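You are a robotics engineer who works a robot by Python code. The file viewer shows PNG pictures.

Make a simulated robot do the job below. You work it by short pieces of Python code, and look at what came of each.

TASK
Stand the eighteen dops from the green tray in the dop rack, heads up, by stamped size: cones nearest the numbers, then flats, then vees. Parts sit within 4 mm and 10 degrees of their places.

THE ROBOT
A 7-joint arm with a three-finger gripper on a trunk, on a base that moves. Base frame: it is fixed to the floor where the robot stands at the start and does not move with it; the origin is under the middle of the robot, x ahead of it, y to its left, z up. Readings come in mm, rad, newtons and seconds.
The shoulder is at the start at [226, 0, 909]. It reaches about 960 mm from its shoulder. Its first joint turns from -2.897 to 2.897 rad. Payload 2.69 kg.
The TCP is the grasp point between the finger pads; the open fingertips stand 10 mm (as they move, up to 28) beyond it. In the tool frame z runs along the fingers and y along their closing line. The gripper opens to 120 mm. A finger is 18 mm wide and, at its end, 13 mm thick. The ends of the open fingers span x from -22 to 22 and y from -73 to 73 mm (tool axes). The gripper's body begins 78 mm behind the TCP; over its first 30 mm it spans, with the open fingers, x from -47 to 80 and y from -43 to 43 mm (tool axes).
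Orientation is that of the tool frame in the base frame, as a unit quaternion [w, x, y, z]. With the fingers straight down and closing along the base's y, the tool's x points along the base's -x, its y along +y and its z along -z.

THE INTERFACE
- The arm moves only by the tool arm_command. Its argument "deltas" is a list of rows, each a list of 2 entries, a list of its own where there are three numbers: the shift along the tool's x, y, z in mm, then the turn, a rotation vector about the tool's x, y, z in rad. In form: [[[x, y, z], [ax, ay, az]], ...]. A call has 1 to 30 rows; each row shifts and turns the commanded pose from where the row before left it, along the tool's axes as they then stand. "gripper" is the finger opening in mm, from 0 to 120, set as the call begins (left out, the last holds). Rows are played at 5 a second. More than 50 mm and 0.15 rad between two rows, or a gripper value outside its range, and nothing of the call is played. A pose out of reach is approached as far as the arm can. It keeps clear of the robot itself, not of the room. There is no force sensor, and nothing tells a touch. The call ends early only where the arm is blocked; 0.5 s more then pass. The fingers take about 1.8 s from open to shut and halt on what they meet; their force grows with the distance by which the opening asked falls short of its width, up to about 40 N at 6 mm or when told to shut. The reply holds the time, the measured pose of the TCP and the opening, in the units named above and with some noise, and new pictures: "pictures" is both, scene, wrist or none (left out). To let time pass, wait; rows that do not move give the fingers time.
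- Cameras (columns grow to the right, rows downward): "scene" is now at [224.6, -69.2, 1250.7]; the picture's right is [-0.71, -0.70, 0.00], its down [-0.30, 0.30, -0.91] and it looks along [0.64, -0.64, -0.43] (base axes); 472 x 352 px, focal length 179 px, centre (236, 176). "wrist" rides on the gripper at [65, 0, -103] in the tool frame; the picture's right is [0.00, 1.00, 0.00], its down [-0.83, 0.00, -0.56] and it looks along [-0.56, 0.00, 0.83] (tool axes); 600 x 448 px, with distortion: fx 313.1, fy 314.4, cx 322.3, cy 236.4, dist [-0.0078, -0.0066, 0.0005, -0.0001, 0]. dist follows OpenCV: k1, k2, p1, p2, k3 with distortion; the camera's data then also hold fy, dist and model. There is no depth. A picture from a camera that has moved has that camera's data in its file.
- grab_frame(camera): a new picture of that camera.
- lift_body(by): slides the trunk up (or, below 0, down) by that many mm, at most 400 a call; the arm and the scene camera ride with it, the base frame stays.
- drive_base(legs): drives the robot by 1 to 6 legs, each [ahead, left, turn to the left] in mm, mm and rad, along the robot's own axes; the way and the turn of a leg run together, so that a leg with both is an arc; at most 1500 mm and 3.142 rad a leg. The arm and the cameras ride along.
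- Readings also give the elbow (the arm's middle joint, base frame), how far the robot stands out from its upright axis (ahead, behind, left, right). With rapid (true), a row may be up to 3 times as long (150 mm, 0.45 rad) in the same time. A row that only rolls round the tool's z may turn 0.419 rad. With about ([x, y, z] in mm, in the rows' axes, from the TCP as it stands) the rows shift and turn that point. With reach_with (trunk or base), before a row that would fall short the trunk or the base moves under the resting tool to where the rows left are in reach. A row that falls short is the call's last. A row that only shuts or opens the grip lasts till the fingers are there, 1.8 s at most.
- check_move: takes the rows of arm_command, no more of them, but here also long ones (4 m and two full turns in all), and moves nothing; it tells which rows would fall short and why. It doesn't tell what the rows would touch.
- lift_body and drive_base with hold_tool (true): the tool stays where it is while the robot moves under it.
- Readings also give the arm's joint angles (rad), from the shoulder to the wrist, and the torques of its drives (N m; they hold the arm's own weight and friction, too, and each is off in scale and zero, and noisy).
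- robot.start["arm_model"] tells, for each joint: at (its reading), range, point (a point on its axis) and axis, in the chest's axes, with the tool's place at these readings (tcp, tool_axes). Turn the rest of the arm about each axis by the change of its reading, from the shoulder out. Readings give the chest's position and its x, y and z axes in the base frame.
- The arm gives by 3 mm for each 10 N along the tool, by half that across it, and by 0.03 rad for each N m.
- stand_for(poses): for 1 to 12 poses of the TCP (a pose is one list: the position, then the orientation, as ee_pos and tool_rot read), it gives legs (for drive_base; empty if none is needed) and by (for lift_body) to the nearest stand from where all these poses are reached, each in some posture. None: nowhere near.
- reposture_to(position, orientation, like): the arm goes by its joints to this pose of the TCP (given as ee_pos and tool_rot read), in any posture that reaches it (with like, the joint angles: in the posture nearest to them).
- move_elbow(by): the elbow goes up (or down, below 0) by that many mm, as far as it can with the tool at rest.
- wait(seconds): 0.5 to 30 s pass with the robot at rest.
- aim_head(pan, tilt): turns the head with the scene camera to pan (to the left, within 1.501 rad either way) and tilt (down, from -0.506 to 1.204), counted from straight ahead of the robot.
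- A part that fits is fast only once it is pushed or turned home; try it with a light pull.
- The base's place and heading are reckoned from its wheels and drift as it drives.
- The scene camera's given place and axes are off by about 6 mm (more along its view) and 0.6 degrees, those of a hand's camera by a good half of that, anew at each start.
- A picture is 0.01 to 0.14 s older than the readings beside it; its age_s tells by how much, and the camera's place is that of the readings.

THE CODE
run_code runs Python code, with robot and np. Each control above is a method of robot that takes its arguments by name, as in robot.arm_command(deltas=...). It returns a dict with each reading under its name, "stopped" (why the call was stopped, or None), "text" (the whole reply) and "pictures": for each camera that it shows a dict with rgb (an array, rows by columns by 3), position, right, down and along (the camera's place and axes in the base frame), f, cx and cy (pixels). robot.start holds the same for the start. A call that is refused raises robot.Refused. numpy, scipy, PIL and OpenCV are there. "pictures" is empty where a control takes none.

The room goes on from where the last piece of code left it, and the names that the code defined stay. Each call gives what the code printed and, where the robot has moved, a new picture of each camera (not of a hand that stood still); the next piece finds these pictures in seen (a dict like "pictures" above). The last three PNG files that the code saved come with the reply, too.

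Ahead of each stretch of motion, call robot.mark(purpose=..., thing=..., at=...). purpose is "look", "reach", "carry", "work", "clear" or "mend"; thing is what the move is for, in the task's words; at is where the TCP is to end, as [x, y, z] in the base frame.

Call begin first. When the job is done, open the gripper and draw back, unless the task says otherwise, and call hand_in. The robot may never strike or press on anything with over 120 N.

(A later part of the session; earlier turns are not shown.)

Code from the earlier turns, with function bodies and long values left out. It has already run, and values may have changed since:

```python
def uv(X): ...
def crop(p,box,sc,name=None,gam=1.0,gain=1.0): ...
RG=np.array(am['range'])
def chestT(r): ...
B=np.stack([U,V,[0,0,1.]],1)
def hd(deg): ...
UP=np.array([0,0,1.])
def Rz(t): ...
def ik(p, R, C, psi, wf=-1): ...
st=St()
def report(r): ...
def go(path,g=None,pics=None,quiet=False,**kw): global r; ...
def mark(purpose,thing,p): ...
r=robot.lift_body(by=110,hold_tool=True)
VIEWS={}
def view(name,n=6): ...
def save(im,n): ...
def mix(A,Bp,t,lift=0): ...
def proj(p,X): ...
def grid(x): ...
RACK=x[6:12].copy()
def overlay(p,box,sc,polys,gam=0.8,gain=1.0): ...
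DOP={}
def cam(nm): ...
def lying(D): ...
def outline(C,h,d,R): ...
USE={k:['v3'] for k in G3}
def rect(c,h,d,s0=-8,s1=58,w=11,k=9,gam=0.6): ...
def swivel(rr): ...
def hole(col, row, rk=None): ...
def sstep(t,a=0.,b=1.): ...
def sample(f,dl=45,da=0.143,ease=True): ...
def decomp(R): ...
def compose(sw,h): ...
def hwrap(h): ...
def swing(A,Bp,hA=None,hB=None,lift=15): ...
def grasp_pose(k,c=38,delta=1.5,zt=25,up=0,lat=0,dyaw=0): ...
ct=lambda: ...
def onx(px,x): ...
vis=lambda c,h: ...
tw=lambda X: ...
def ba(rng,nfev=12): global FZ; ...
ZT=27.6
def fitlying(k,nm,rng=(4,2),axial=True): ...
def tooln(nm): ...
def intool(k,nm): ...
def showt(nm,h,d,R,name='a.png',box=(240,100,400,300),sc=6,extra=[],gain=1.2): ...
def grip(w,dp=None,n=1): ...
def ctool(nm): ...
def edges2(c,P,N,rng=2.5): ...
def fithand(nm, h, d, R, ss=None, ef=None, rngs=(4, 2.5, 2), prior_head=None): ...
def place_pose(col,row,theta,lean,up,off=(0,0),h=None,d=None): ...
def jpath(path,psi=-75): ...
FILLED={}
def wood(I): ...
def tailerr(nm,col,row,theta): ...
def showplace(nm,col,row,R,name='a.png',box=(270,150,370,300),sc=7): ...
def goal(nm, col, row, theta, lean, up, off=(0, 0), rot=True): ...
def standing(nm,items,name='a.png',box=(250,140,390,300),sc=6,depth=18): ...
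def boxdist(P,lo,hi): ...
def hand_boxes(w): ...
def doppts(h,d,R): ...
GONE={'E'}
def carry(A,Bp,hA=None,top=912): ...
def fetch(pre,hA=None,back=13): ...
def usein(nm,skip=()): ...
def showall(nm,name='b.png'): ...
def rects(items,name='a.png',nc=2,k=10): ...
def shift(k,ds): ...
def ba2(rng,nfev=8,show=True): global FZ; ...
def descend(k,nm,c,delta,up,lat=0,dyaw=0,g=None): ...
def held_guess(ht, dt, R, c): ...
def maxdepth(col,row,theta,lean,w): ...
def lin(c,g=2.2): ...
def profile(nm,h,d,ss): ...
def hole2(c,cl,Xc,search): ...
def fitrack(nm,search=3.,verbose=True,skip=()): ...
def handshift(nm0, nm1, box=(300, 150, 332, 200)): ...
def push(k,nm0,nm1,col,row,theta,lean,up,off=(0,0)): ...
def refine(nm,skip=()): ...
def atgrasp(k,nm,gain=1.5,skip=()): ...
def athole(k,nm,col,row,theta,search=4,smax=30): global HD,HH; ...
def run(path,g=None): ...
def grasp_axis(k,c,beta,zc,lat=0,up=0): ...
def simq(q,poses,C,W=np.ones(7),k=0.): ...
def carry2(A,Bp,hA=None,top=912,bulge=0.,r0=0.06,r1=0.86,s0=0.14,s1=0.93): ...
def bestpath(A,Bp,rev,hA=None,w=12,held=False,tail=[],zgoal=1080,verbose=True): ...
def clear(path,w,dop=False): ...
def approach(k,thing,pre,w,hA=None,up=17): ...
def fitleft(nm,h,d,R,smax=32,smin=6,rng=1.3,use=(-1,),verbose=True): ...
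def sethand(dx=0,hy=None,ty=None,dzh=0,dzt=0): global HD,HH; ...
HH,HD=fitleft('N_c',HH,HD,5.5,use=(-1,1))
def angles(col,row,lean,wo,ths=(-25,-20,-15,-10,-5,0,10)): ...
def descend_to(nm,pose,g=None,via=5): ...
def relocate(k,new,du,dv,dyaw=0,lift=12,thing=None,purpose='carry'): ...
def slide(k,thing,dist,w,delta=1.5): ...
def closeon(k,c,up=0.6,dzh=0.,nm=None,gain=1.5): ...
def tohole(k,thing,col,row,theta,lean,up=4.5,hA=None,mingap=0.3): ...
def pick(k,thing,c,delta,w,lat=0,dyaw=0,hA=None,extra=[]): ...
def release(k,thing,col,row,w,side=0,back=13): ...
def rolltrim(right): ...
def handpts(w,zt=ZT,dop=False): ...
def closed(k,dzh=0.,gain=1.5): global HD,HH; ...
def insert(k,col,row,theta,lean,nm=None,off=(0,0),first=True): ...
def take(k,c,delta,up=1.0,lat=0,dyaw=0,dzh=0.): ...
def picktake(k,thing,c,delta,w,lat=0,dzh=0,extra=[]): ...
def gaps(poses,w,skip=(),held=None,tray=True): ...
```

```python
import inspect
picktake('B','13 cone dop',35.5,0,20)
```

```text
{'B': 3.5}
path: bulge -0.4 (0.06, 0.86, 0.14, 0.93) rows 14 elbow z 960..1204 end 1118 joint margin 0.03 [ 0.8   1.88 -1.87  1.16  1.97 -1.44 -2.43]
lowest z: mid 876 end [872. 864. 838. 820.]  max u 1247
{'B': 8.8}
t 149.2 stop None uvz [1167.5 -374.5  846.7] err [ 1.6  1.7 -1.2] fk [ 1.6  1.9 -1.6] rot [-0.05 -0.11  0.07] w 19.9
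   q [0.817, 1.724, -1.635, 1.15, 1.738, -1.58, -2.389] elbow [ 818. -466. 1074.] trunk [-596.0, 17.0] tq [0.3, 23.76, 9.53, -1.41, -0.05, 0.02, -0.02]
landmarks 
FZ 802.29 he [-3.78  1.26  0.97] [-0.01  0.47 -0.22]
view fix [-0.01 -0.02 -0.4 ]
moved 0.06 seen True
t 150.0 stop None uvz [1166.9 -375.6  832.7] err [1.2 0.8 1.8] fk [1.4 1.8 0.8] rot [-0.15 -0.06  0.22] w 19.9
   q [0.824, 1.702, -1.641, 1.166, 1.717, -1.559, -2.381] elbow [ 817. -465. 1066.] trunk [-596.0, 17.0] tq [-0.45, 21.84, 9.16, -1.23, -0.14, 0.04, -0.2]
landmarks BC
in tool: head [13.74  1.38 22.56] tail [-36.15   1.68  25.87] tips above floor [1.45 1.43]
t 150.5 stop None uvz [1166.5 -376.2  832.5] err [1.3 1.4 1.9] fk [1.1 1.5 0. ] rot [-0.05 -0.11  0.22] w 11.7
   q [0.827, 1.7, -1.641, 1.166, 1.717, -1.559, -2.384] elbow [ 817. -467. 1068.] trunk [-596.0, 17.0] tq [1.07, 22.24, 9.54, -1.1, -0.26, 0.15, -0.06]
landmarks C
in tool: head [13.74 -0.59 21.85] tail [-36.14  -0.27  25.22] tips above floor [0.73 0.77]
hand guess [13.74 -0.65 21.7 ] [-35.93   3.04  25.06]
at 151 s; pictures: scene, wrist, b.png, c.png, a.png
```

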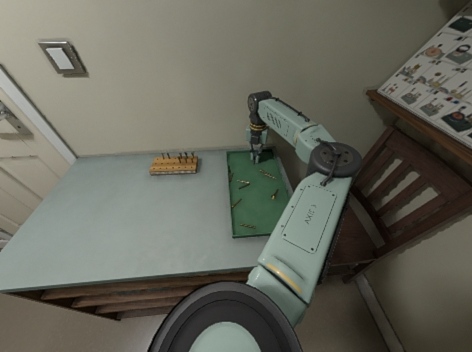

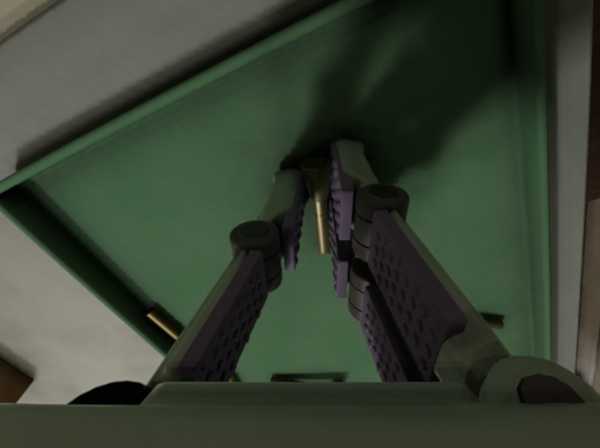

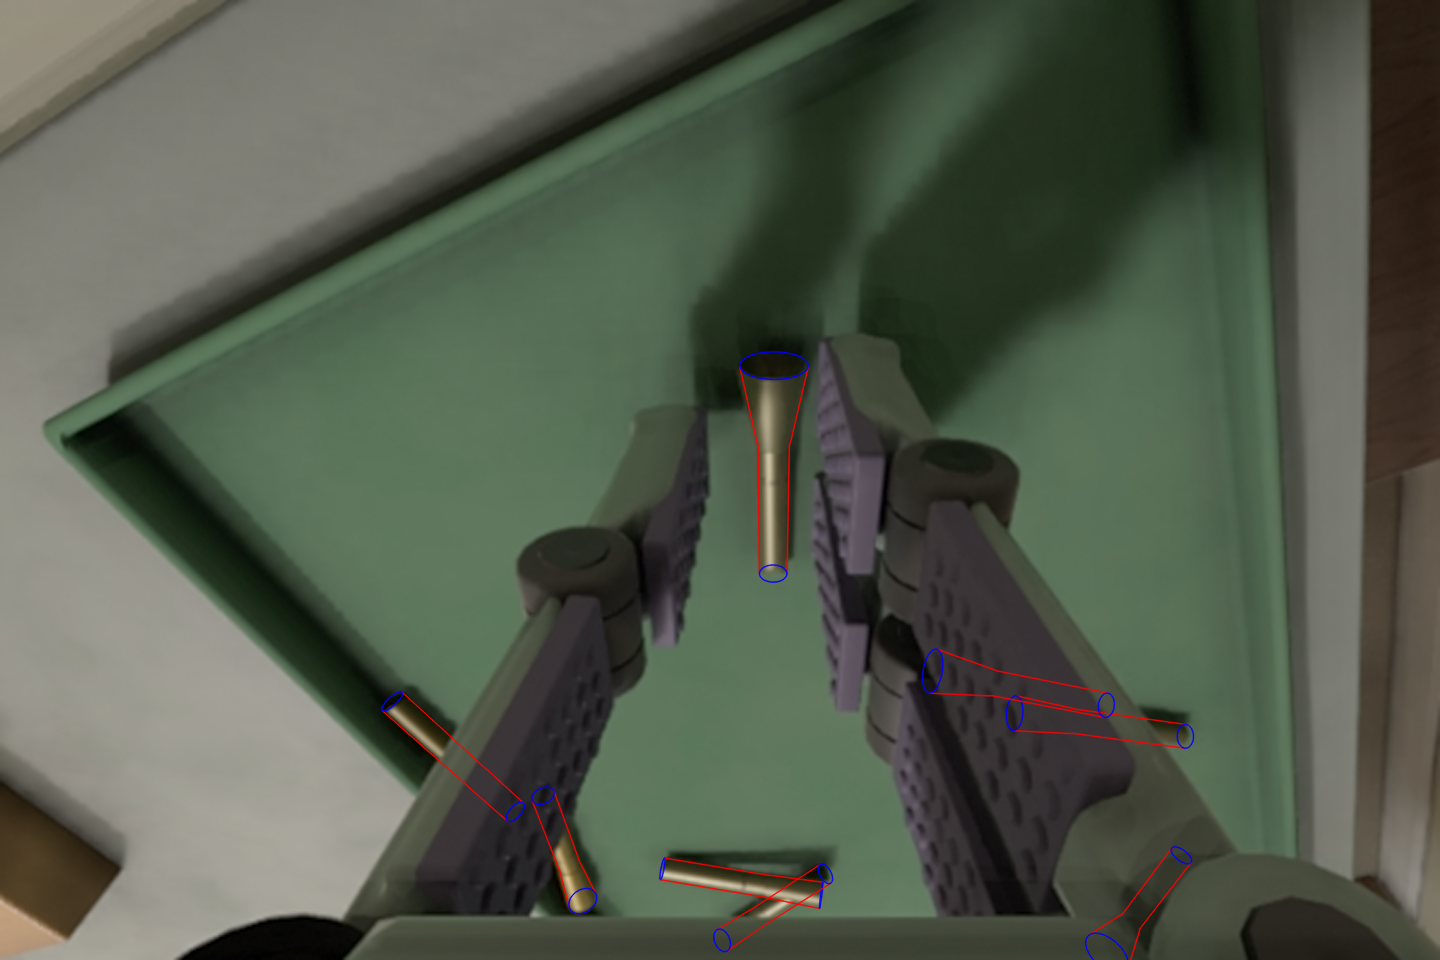

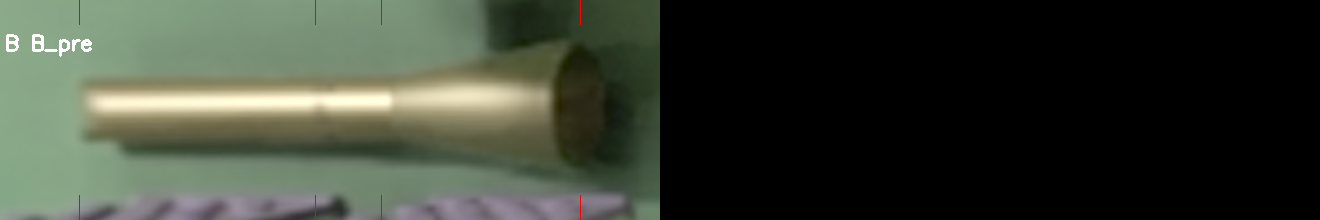

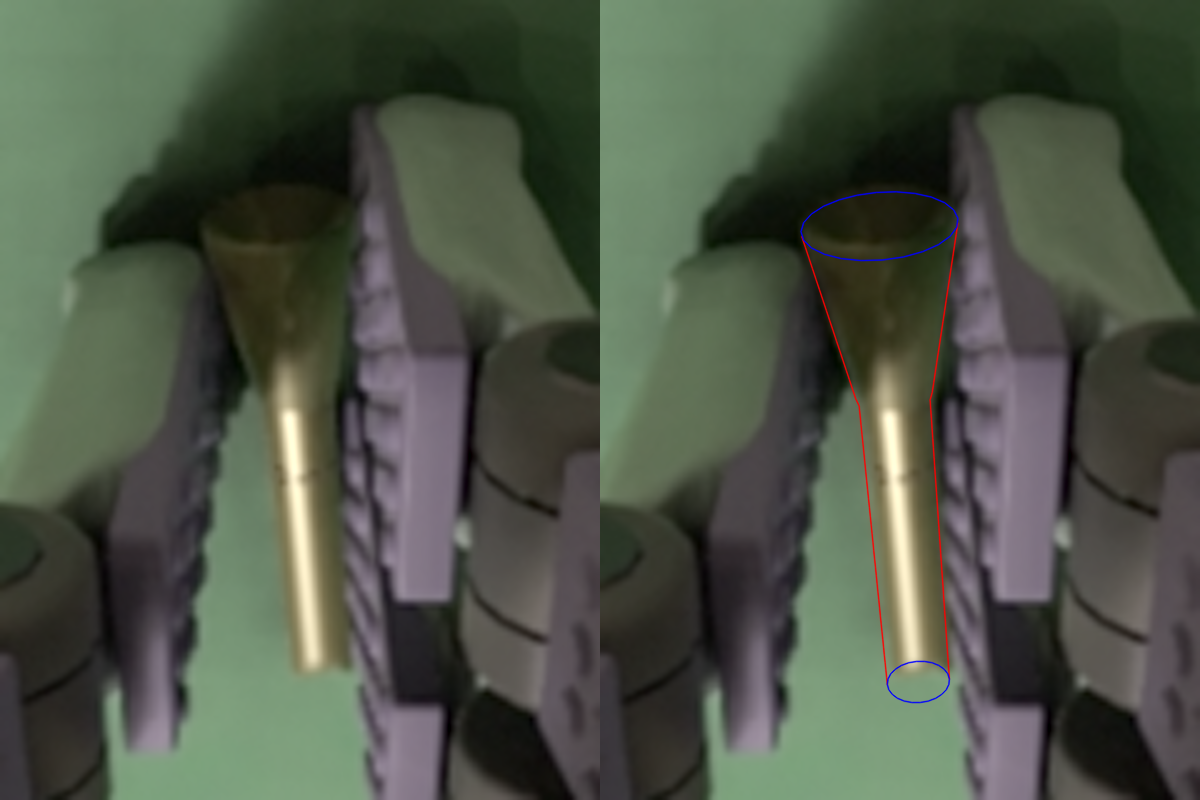

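```python
sethand(1.0,-0.7,3.35);showt('B_c',HH,HD,6.5,box=(260,120,380,280),gain=1.5,sc=5);angles(1,0,2,18,(-20,-10,0,10,20))
```

```text
-20 {} {} q6 -1.96
-10 {} {} q6 -1.81
0 {} {} q6 -1.62
10 {} {} q6 -1.38
20 {} {'hole7': 10.0} q6 -1.11
at 151 s; pictures: a.png
```

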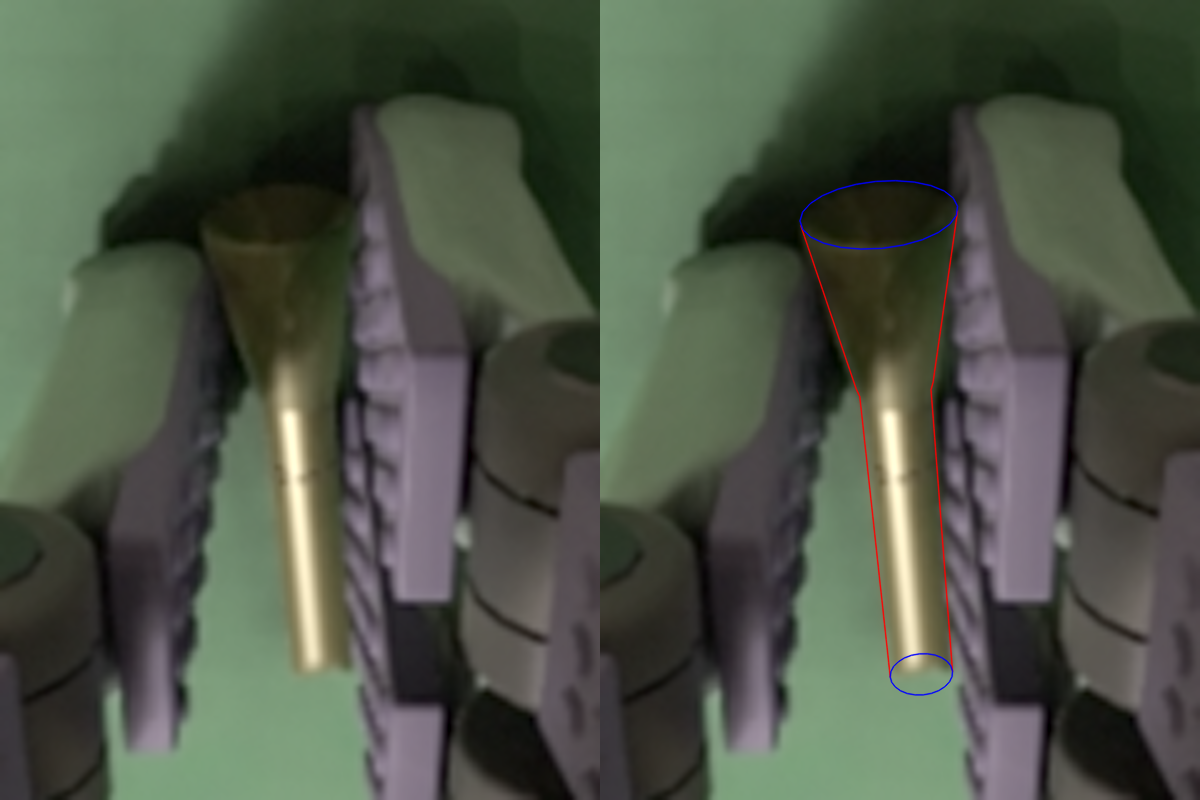

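```python
sethand(-0.2);tohole('B','13 cone dop',1,0,0,2)
```

```text
path: bulge -0.2 (0.06, 0.86, 0.14, 0.93) rows 13 elbow z 1068..1148 end 1068 joint margin 0.23 [ 0.53  1.75 -2.11  2.21 -0.03 -1.62 -0.94]
lowest z: mid 843 end [837. 829. 826. 811.]  max u 1247
max depth 11.4 {}
t 153.8 stop None uvz [1102.2  -71.7  867.2] err [-0.   1.1 -0.9] fk [-0.3  1.4 -0.8] rot [-0.09 -0.18 -0.25] w 11.7
   q [0.553, 1.756, -2.058, 2.227, -0.009, -1.618, -0.988] elbow [ 865. -386. 1066.] trunk [-596.0, 17.0] tq [0.08, 16.08, 9.33, -0.26, -1.54, -0.86, -0.14]
rack [1155.53  -23.05  825.6 ] yaw -1.83 holes [4, 5, 6, 11, 12, 13, 17, 20] rms 0.04 sd [0.15 0.06 0.17]
side fit: inliers 24/24 head [14.54 -0.6  21.65] tail [-35.18   2.99  25.01]
tail - hole: fwd -0.71 right -2.13 up 3.84   lean fwd 2.2 right 0.2
at 154 s; pictures: scene, wrist, a.png
```

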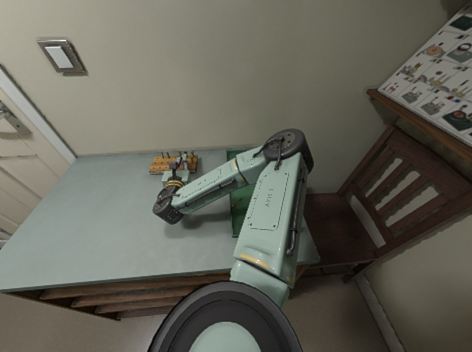

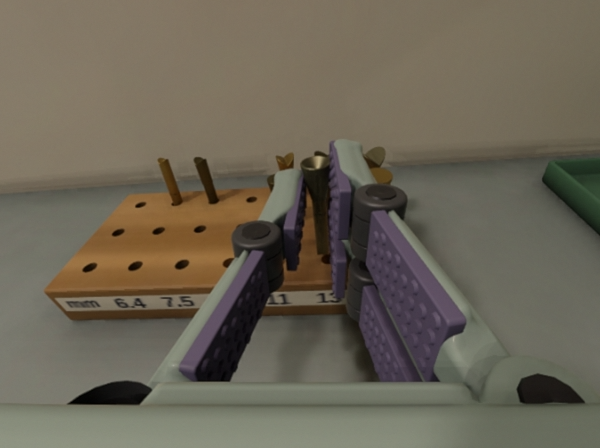

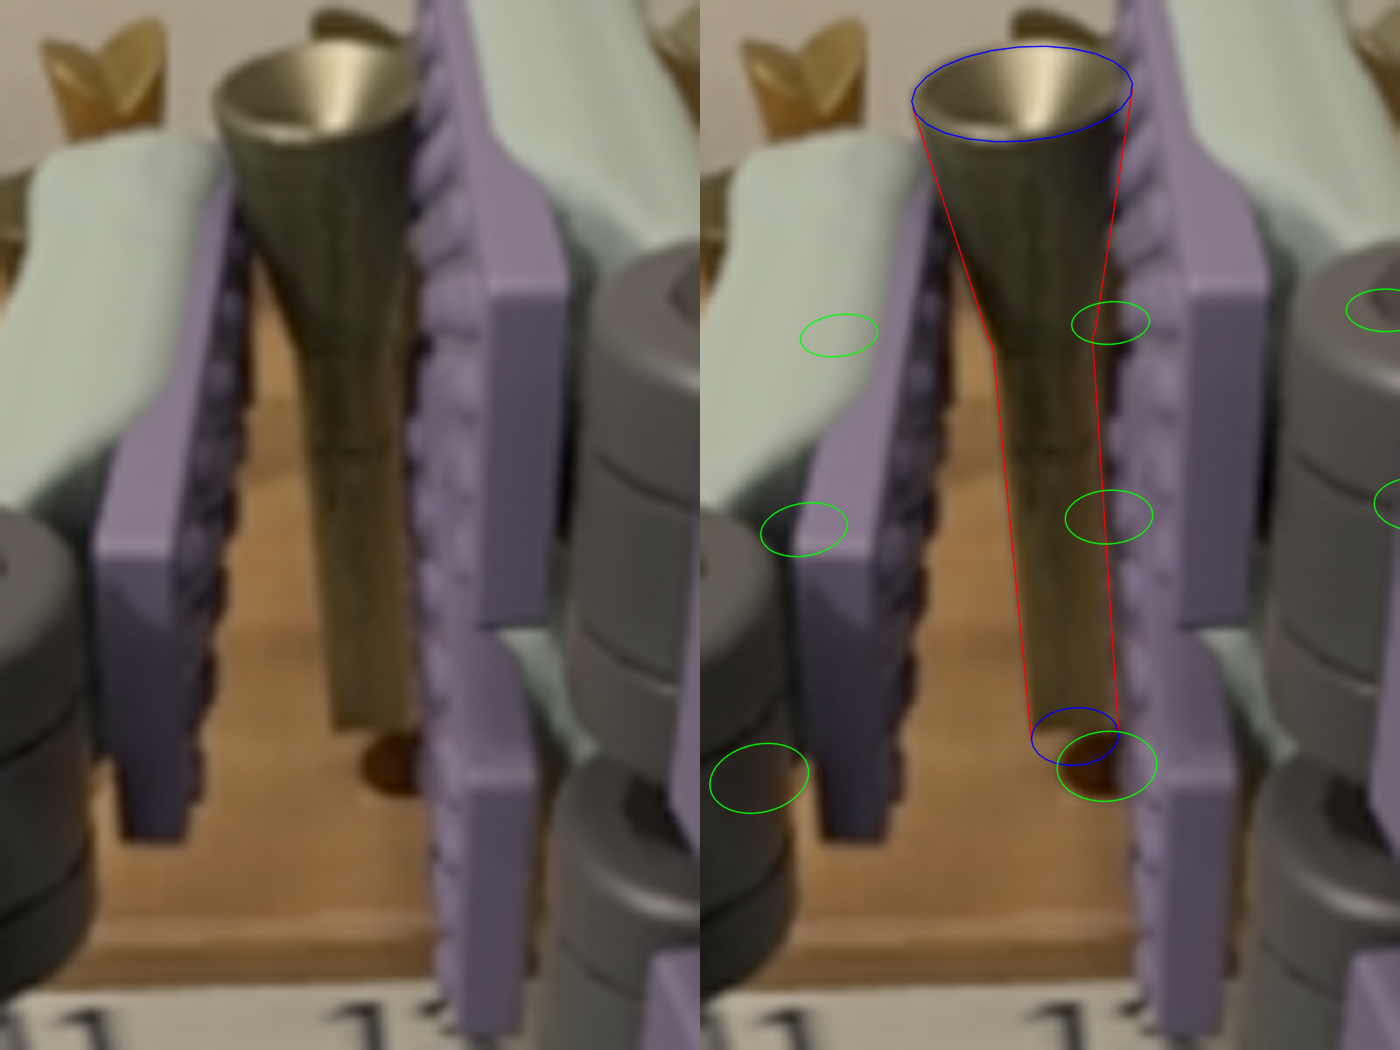

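```python
if insert('B',1,0,0,2,off=(-0.15,0)): release('B','13 cone dop',1,0,19,side=0)
```

```text
tail - hole: fwd 0.06 right 0.14 up 0.54   lean fwd 2.2 right 0.2
tail - hole: fwd 0.05 right 0.05 up 0.05   lean fwd 1.6 right 0.2
CHECK (0.0, 0.0, 1.0)
t 154.8 stop None uvz [1102.9  -74.8  863.7] err [ 0.4 -0.5  3.5] fk [-0.8  0.2  4.1] rot [-0.14  0.48 -0.19] w 11.7
   q [0.553, 1.745, -2.073, 2.218, -0.033, -1.62, -0.981] elbow [ 868. -387. 1066.] trunk [-596.0, 17.0] tq [-0.43, 12.65, 6.28, 0.48, 0.18, 0.22, -0.01]
at 155 s; pictures: scene, wrist, a.png
```

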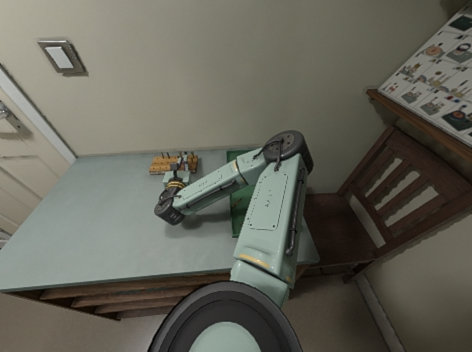

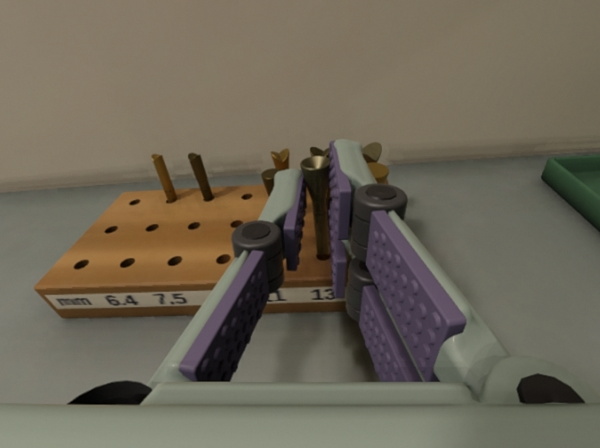

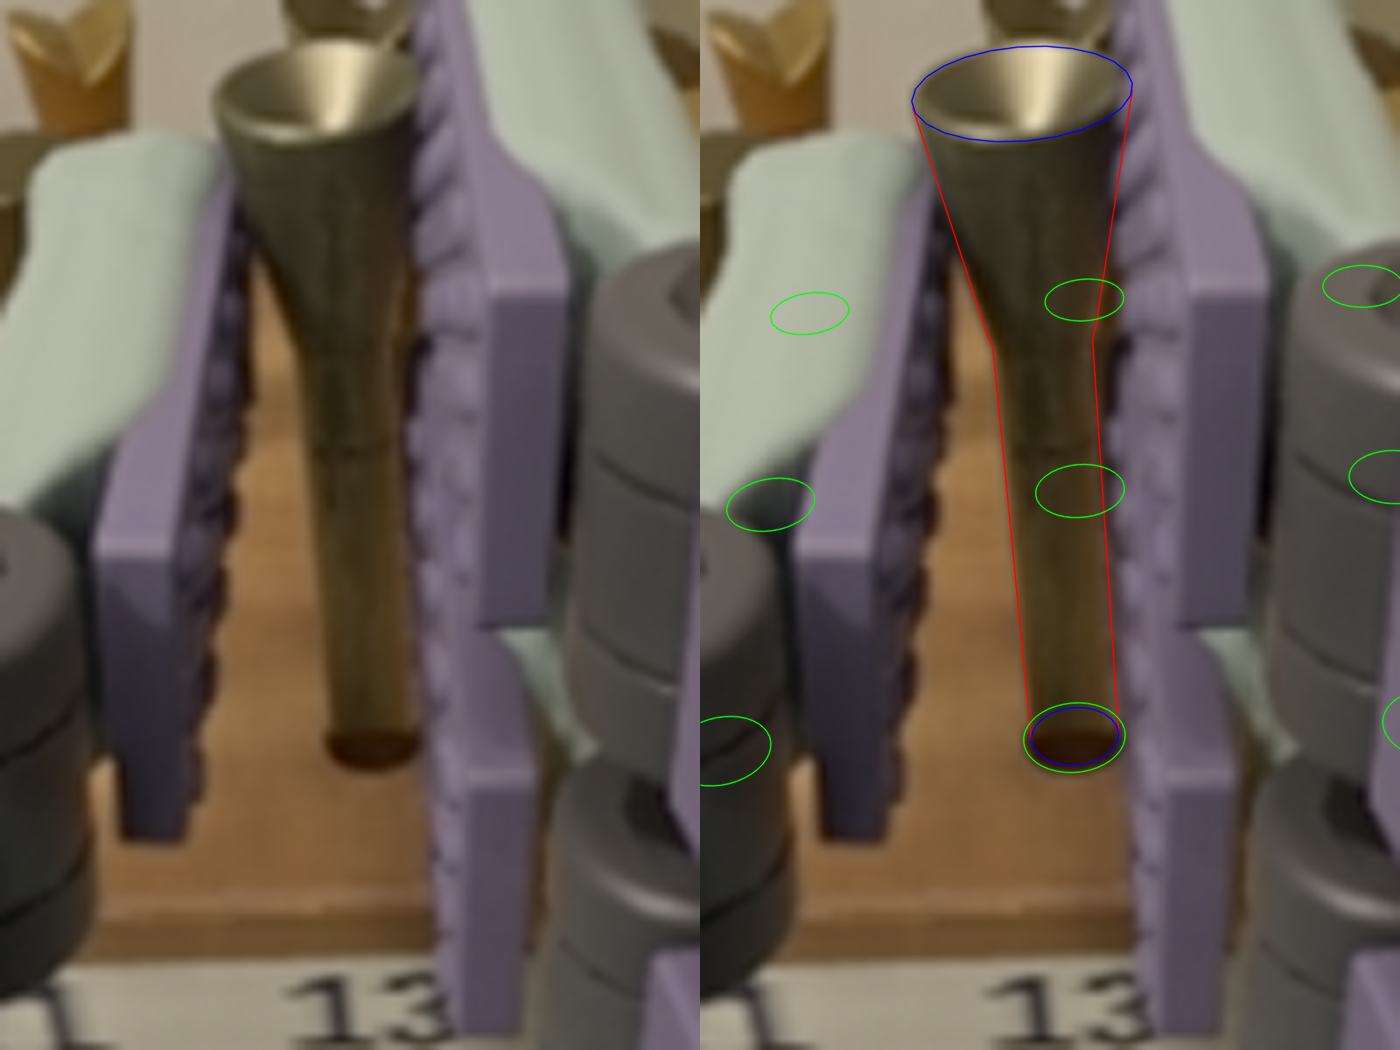

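```python
cp,cR=VIEWS['B_m']['cmd'];mark('mend','13 cone dop',cp-UP*10)
go([(cp+UP*0.6-hd(0)*1.2,cR)]);view('B_m2',6);fitrack('B_m2',1.5);tailerr('B_m2',1,0,0);showplace('B_m2',1,0,6.5)
```

```text
t 155.2 stop None uvz [1102.   -74.6  863.4] err [ 0.6 -0.3 -2.4] fk [ 0.7  0.4 -2.7] rot [-0.16 -0.03 -0.13] w 11.7
   q [0.557, 1.749, -2.065, 2.227, -0.019, -1.618, -0.984] elbow [ 867. -390. 1066.] trunk [-596.0, 17.0] tq [0.64, 16.54, 9.25, 0.57, -1.57, -0.69, -0.11]
rack [1155.95  -23.82  825.13] yaw -1.83 holes [3, 4, 5, 6, 10, 11, 12, 13, 17, 20] rms 0.06 sd [0.17 0.05 0.16]
tail - hole: fwd -1.03 right -0.29 up 0.38   lean fwd 2.1 right 0.3
at 155 s; pictures: scene, wrist, a.png
```

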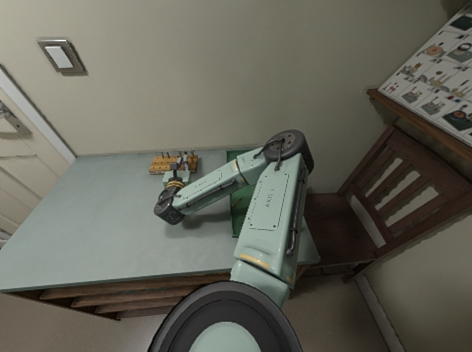

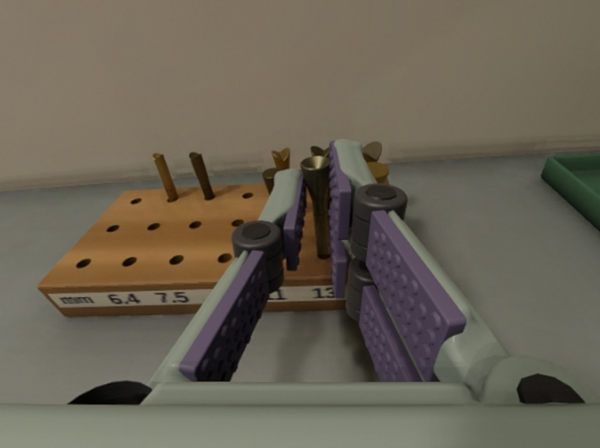

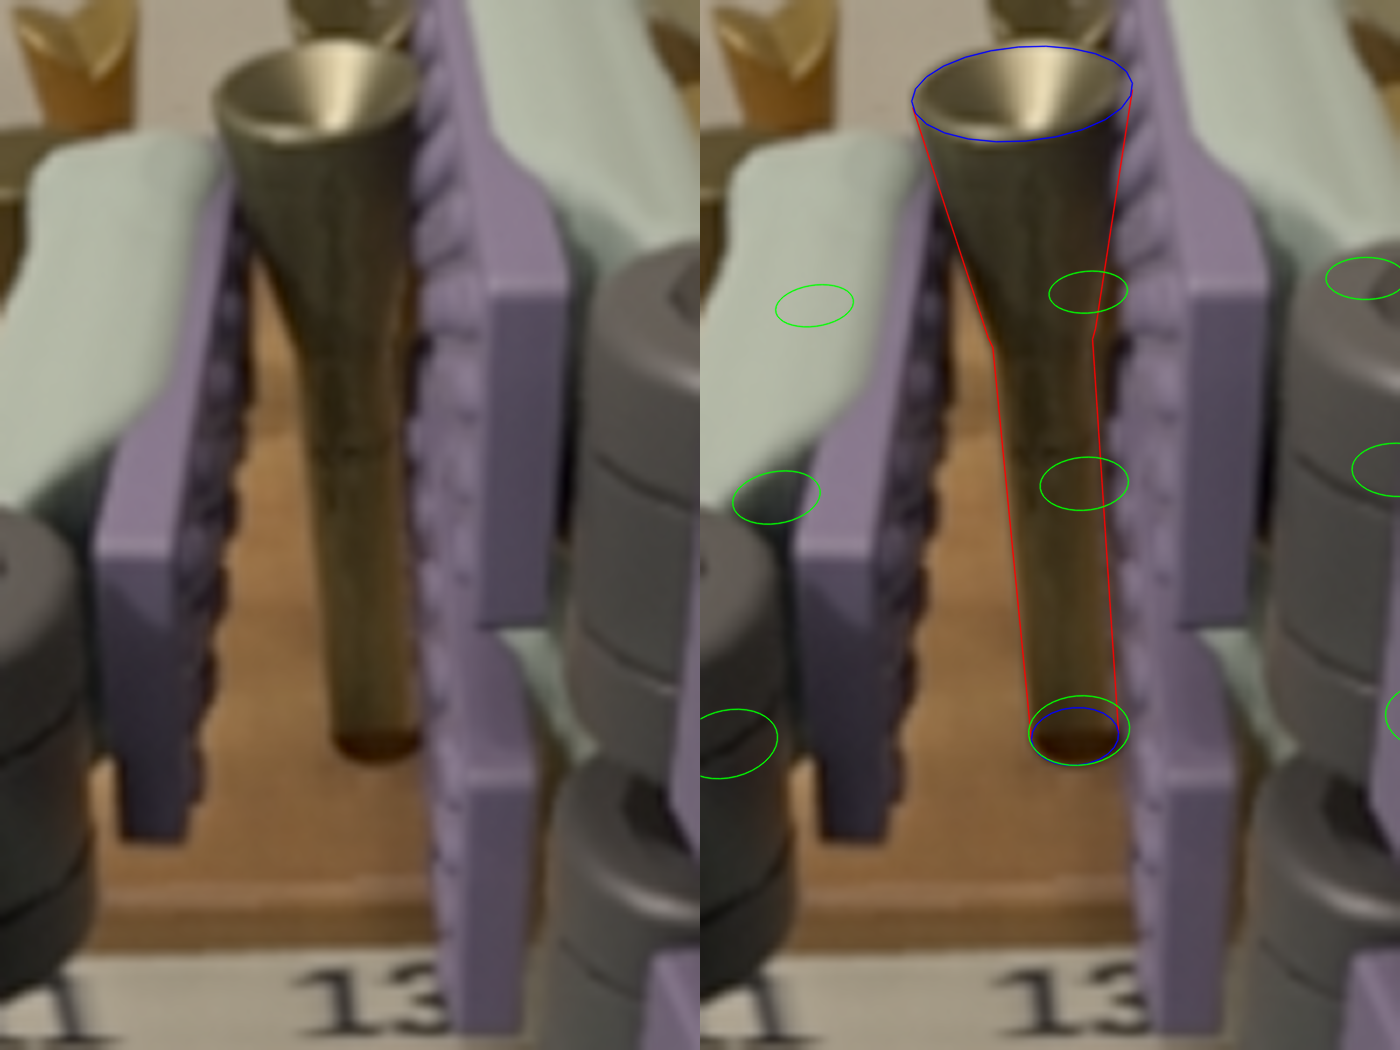

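```python
mark('carry','13 cone dop',st.p-UP*10)
if insert('B',1,0,0,2,nm='B_m2',off=(-0.9,0),first=False): release('B','13 cone dop',1,0,19,side=0)
```

```text
tail - hole: fwd -1.29 right -0.27 up -2.58   lean fwd 2.0 right 0.3
CHECK (0.0, 0.0, 0.99)
t 155.8 stop None uvz [1101.   -72.4  860.6] err [-0.5  2.1 -0.3] fk [1.  0.8 0.1] rot [-0.17  0.05 -0.11] w 11.7
   q [0.553, 1.744, -2.073, 2.222, -0.03, -1.621, -0.981] elbow [ 868. -386. 1063.] trunk [-596.0, 17.0] tq [-0.42, 15.8, 9.0, -0.18, -1.67, -0.83, -0.07]
at 156 s; pictures: scene, wrist, a.png
```

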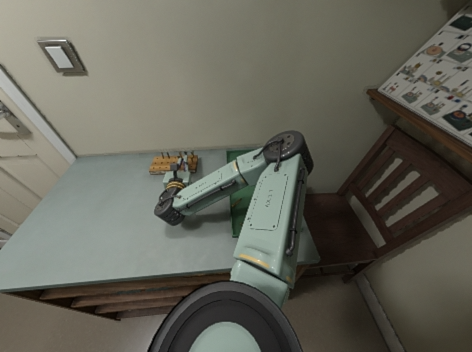

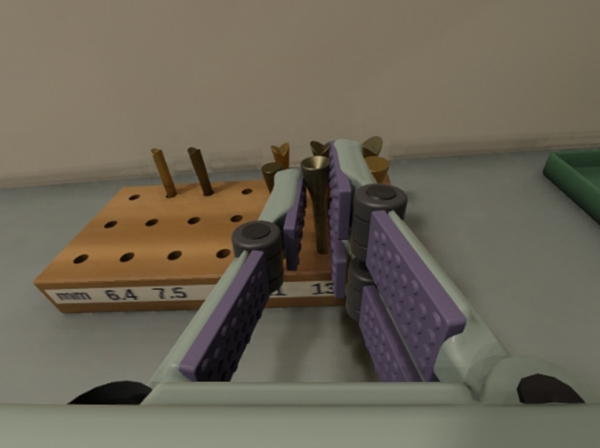

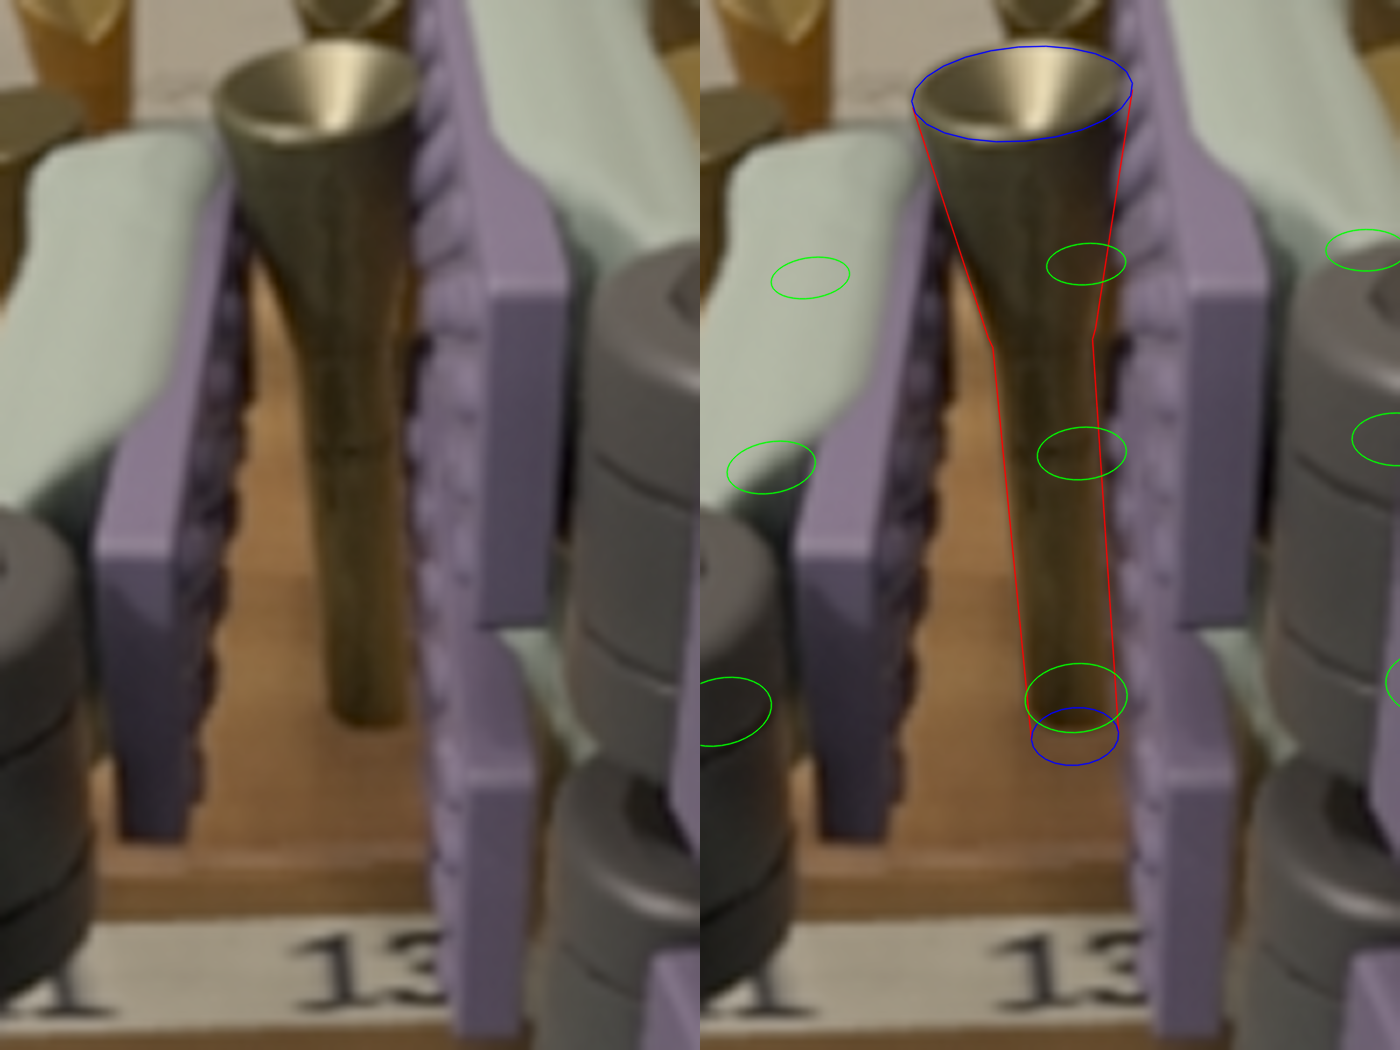

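```python
def finish(k,col,row,theta,lean,nm,off=(0,0),dep=None):
    md=maxdepth(col,row,theta,lean,r['width']);dep=dep or min(md-1.9,10.0);O_=hd(theta)*off[0]+hd(theta-90)*off[1]
    pt,Rt=tooln(nm);e=pt+Rt@(HH-50*HD)-hole(col,row)-O_
    go([(st.p-np.r_[e[:2]*0.7,e[2]+dep],st.R)],quiet=True);view(k+'_j',6);fitrack(k+'_j',1.5,False);e=tailerr(k+'_j',col,row,theta)
    showplace(k+'_j',col,row,DOP[k]['R'],'b.png',sc=5);sh=handshift(nm,k+'_j',(302,165,326,200));print('slip',sh);report(r)
    return e[2]<-dep+1.8 and abs(sh[1])<0.9
if finish('B',1,0,0,2,'B_i',off=(-0.8,0)): release('B','13 cone dop',1,0,19,side=0)
```

```text
tail - hole: fwd -1.25 right 0.29 up -9.50   lean fwd 2.1 right 0.3
slip (0.0, 0.0, 0.98)
t 156.4 stop None uvz [1101.6  -74.9  854.5] err [-0.2 -0.2  0.7] fk [ 0.5  0.1 -0.1] rot [-0.16 -0.03 -0.13] w 11.7
   q [0.55, 1.731, -2.087, 2.215, -0.044, -1.623, -0.976] elbow [ 866. -386. 1058.] trunk [-596.0, 17.0] tq [0.31, 16.54, 9.84, -0.2, -1.5, -0.75, -0.2]
t 158.0 stop None uvz [1081.7  -73.6  878. ] err [1.9 1.1 0.2] fk [2.3 1.9 0.5] rot [-0.08 -0.02 -0.22] w 18.7
   q [0.569, 1.763, -2.033, 2.295, 0.002, -1.67, -1.004] elbow [ 867. -392. 1073.] trunk [-596.0, 17.0] tq [-0.51, 14.93, 8.78, -0.3, -1.5, -0.84, -0.13]
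rack [1156.25  -23.16  825.59] yaw -1.76 holes [4, 5, 6, 11, 12, 13, 20] rms 0.04 sd [0.24 0.08 0.23]
at 158 s; pictures: scene, wrist, b.png, a.png
```

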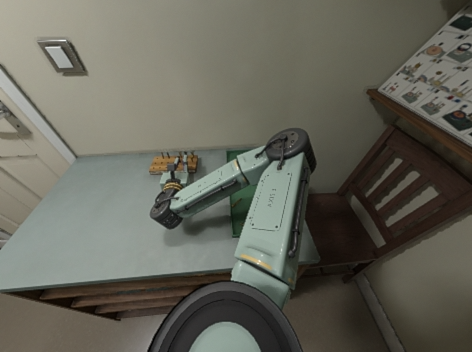

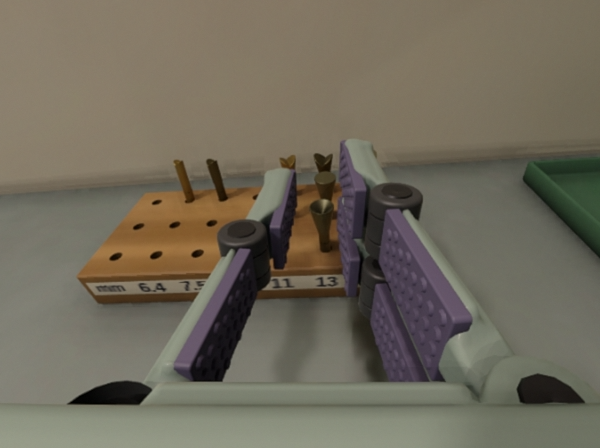

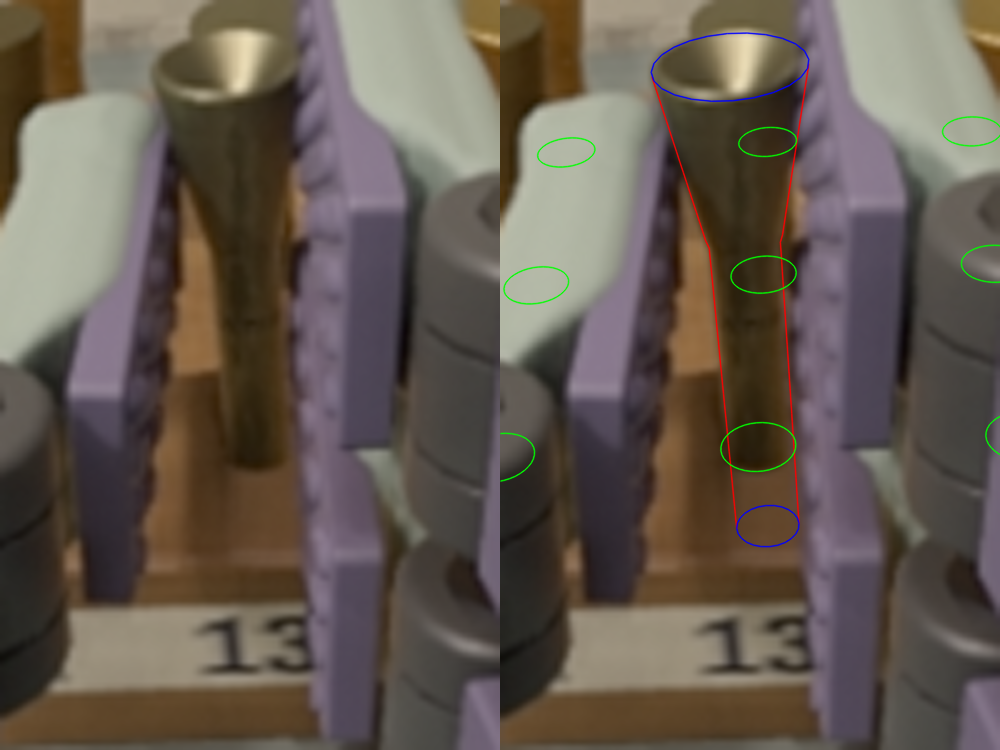

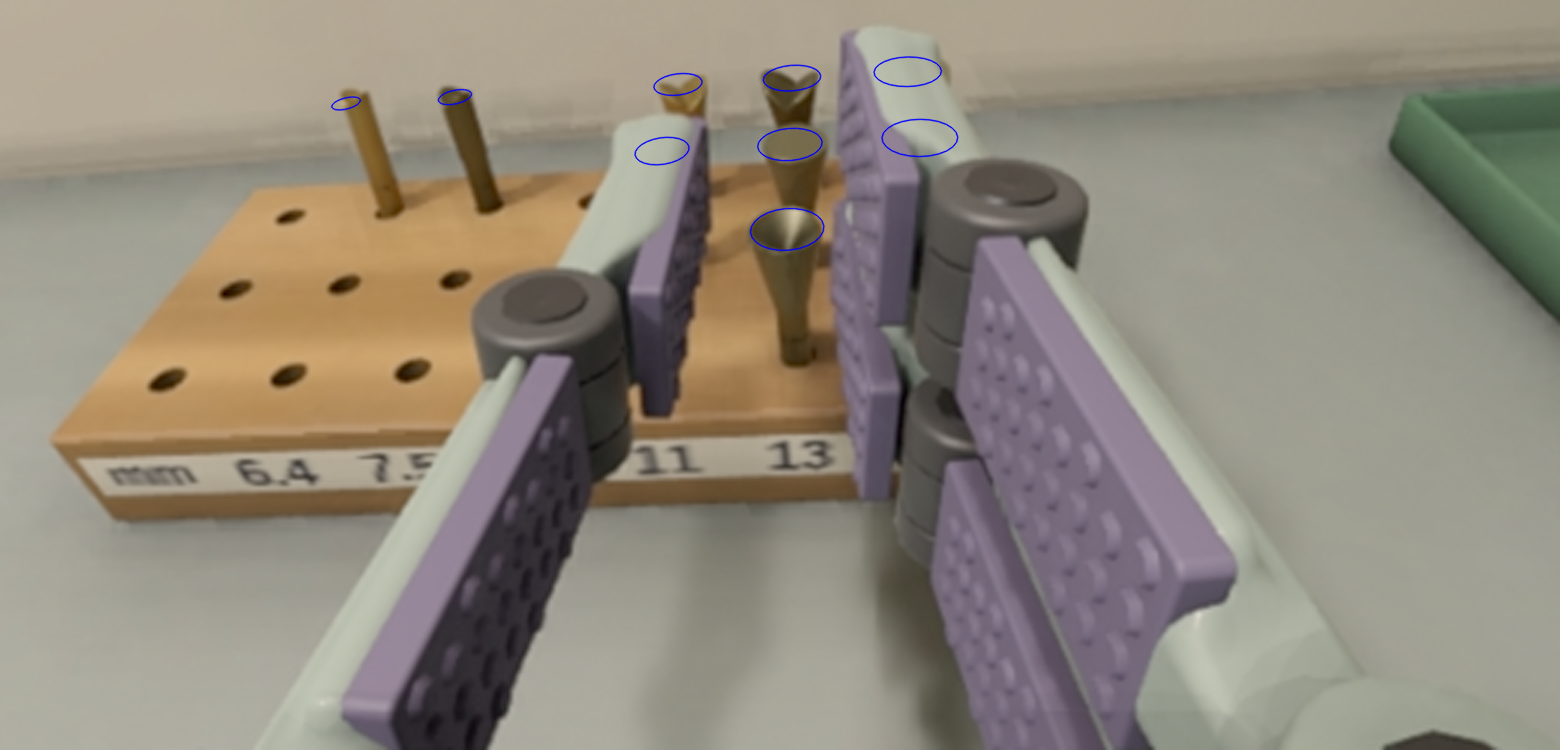

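```python
print([n for n in VIEWS if 'rack' in VIEWS[n]])
ims=[]
for nm in ['B_o','B_h','K_o','A_o']:
    c=cam(nm);G=grid(VIEWS[nm]['rack']);q=proj(c,G[19]+UP*15)[0].astype(int);pl=[]
    for kk in (19,18):
        pl+=outline(c['position'],G[kk]+UP*30,UP,FILLED[kk])
        t=np.linspace(0,2*np.pi,30);pl+=[(G[kk]+UP*6+3.2*np.c_[np.cos(t),np.sin(t),0*t],(0,255,0))]
    bx=(q[0]-20,q[1]-32,q[0]+50,q[1]+32)
    ims.append(np.vstack([crop(c,bx,6,None,0.7,1.2),overlay(c,bx,6,pl,0.7,1.2)]))
save(np.hstack(ims),'a.png')
```

```text
['J_h', 'J_m', 'J_i', 'J_j', 'J_o', 'P_h', 'P_m0', 'P_m1', 'P_i', 'P_j', 'P_o', 'N_h', 'N_m0', 'N_m1', 'N_m2', 'N_i', 'N_j', 'N_o', 'R2_h', 'R2_m0', 'R2_m1', 'R2_m2', 'R2_i', 'R2_j', 'R2_o', 'O_h', 'O_m0', 'O_m1', 'O_m2', 'O_t0', 'O_i', 'O_j', 'O_o', 'A_h', 'A_m', 'A_t0', 'A_t1', 'A_i', 'A_j', 'A_o', 'K_h', 'K_m', 'K_t0', 'K_i', 'K_j', 'K_o', 'B_h', 'B_m', 'B_i', 'B_m2', 'B_j', 'B_o']
at 158 s; pictures: a.png
```

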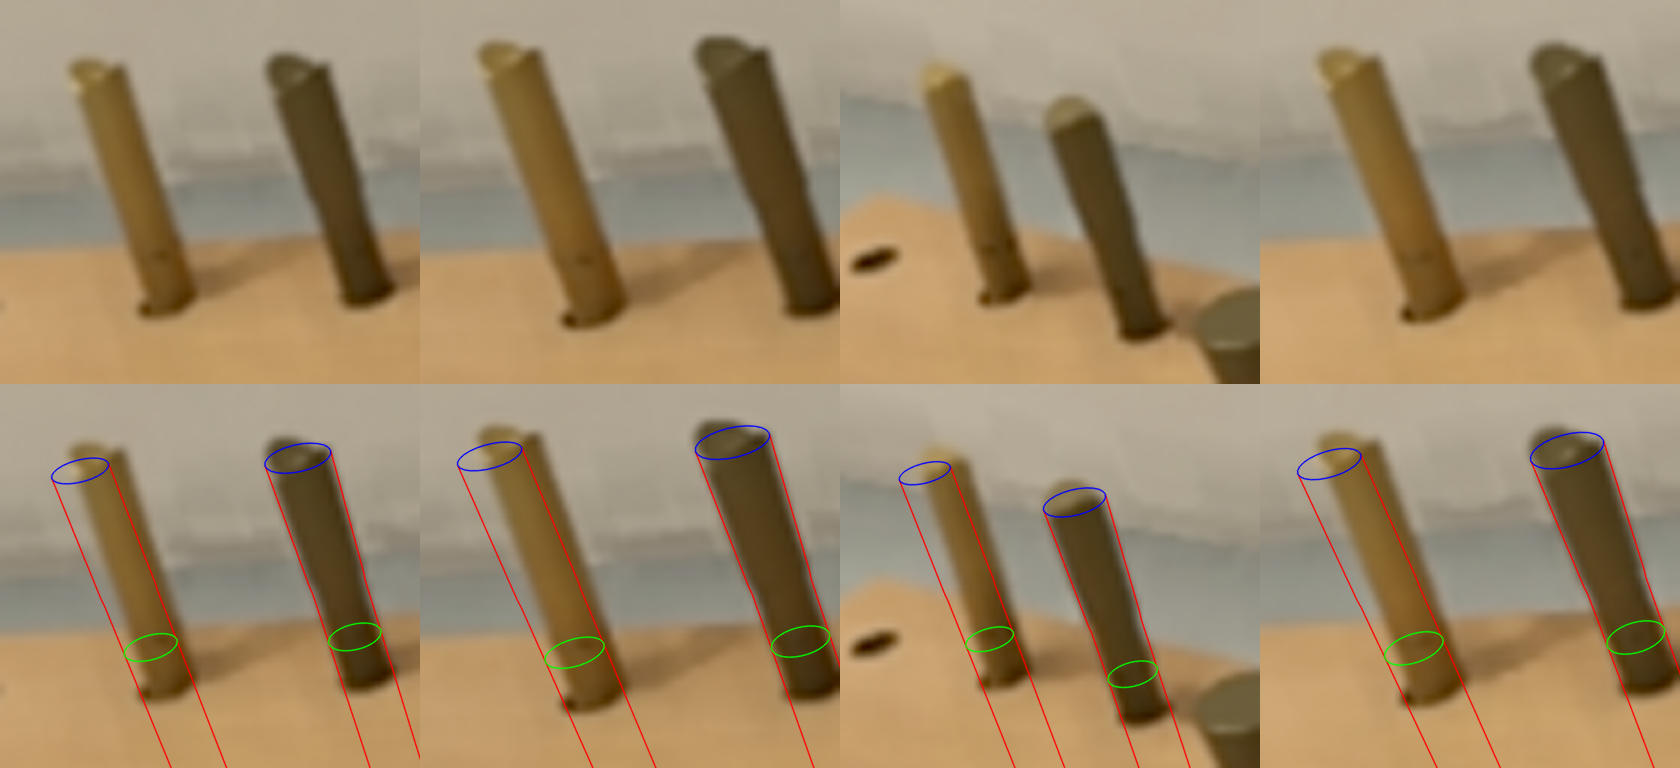

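```python
for c_ in(35.5,36.5,37.5):print(c_,gaps([grasp_pose('F',c_,1.5,ZT,1)],18))
print(gaps([grasp_pose('L',35.5,1.5,ZT,1)],22))
for th in(-25,-20,-15,-10):
    ps=[place_pose(2,0,th,2,u_) for u_ in(7,0,-9)];print(th,gaps(ps,10),gaps(ps[-1:],16),'q6 %.2f'%ik(*ps[-1],chestT(r),np.radians(-70))[5])
print(RG)
```

```text
35.5 {'G': -0.8, 'F': 3.5}
36.5 {'G': 0.2, 'F': 3.5}
37.5 {'G': 1.1, 'F': 3.5}
{'L': 3.5}
-25 {'hole1': 0.4} {'hole1': -1.9} q6 -2.03
-20 {'hole1': 0.4} {'hole1': -2.5} q6 -1.97
-15 {'hole1': 0.9} {'hole1': -2.1} q6 -1.91
-10 {'hole1': 1.3} {'hole1': -1.7} q6 -1.83
[[-2.862  2.862]
 [-1.152  2.164]
 [-2.566  2.566]
 [ 0.035  2.566]
 [-2.862  2.862]
 [-2.007  2.007]
 [-3.002  3.002]]
at 158 s; pictures: none, as the robot has not moved
```

```python
picktake('F','11 cone dop',36,1.5,18,extra=['G'])
```

```text
{'G': -0.3, 'F': 3.5}
path: bulge 0.2 (0.06, 0.7, 0.25, 0.93) rows 44 elbow z 1047..1128 end 1079 joint margin 0.21 [ 1.07  1.74 -1.58  1.53  1.73 -1.59  2.73]
lowest z: mid 859 end [855. 850. 838. 820.]  max u 1149
{'G': 10.4, 'F': 10.1}
t 167.7 stop None uvz [1083.7 -396.2  848.9] err [-0.   1.6  0.4] fk [ 0.   1.4 -1.1] rot [ 0.07 -0.25 -0.29] w 17.9
   q [1.066, 1.703, -1.546, 1.52, 1.691, -1.63, 2.728] elbow [ 753. -525. 1066.] trunk [-596.0, 17.0] tq [0.9, 20.28, 10.41, -0.98, 0.11, -0.06, -0.18]
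landmarks GHIF
FZ 802.35 he [-3.79  1.27  0.97] [-0.01  0.47 -0.22]
view fix [ 0.2  -0.26  0.16]
moved 0.09 seen True
t 168.4 stop None uvz [1083.3 -397.5  832.5] err [-0.6  0.5  1.5] fk [-0.3  1.7  1. ] rot [-0.05 -0.28 -0.39] w 17.9
   q [1.068, 1.679, -1.56, 1.529, 1.667, -1.613, 2.731] elbow [ 752. -524. 1057.] trunk [-596.0, 17.0] tq [0.75, 18.06, 9.51, -0.1, 0.05, 0.03, -0.15]
landmarks GHIF
in tool: head [12.89  0.87 23.96] tail [-36.96   0.58  27.79] tips above floor [1.58 2.91]
t 169.6 stop None uvz [1084.7 -398.3  831.5] err [ 0.8 -0.3  0.9] fk [0.5 0.4 0.4] rot [-0.12  0.06  0.44] w 10.0
   q [1.07, 1.677, -1.56, 1.529, 1.663, -1.609, 2.742] elbow [ 752. -524. 1057.] trunk [-596.0, 17.0] tq [-0.84, 18.25, 9.02, 0.36, 0.55, -0.39, -0.01]
landmarks LHI
in tool: head [13.23 -0.82 23.31] tail [-36.64  -0.44  26.92] tips above floor [0.98 2.12]
hand guess [13.23 -0.5  23.16] [-36.53   2.12  26.77]
at 170 s; pictures: scene, wrist, b.png, c.png, a.png
```

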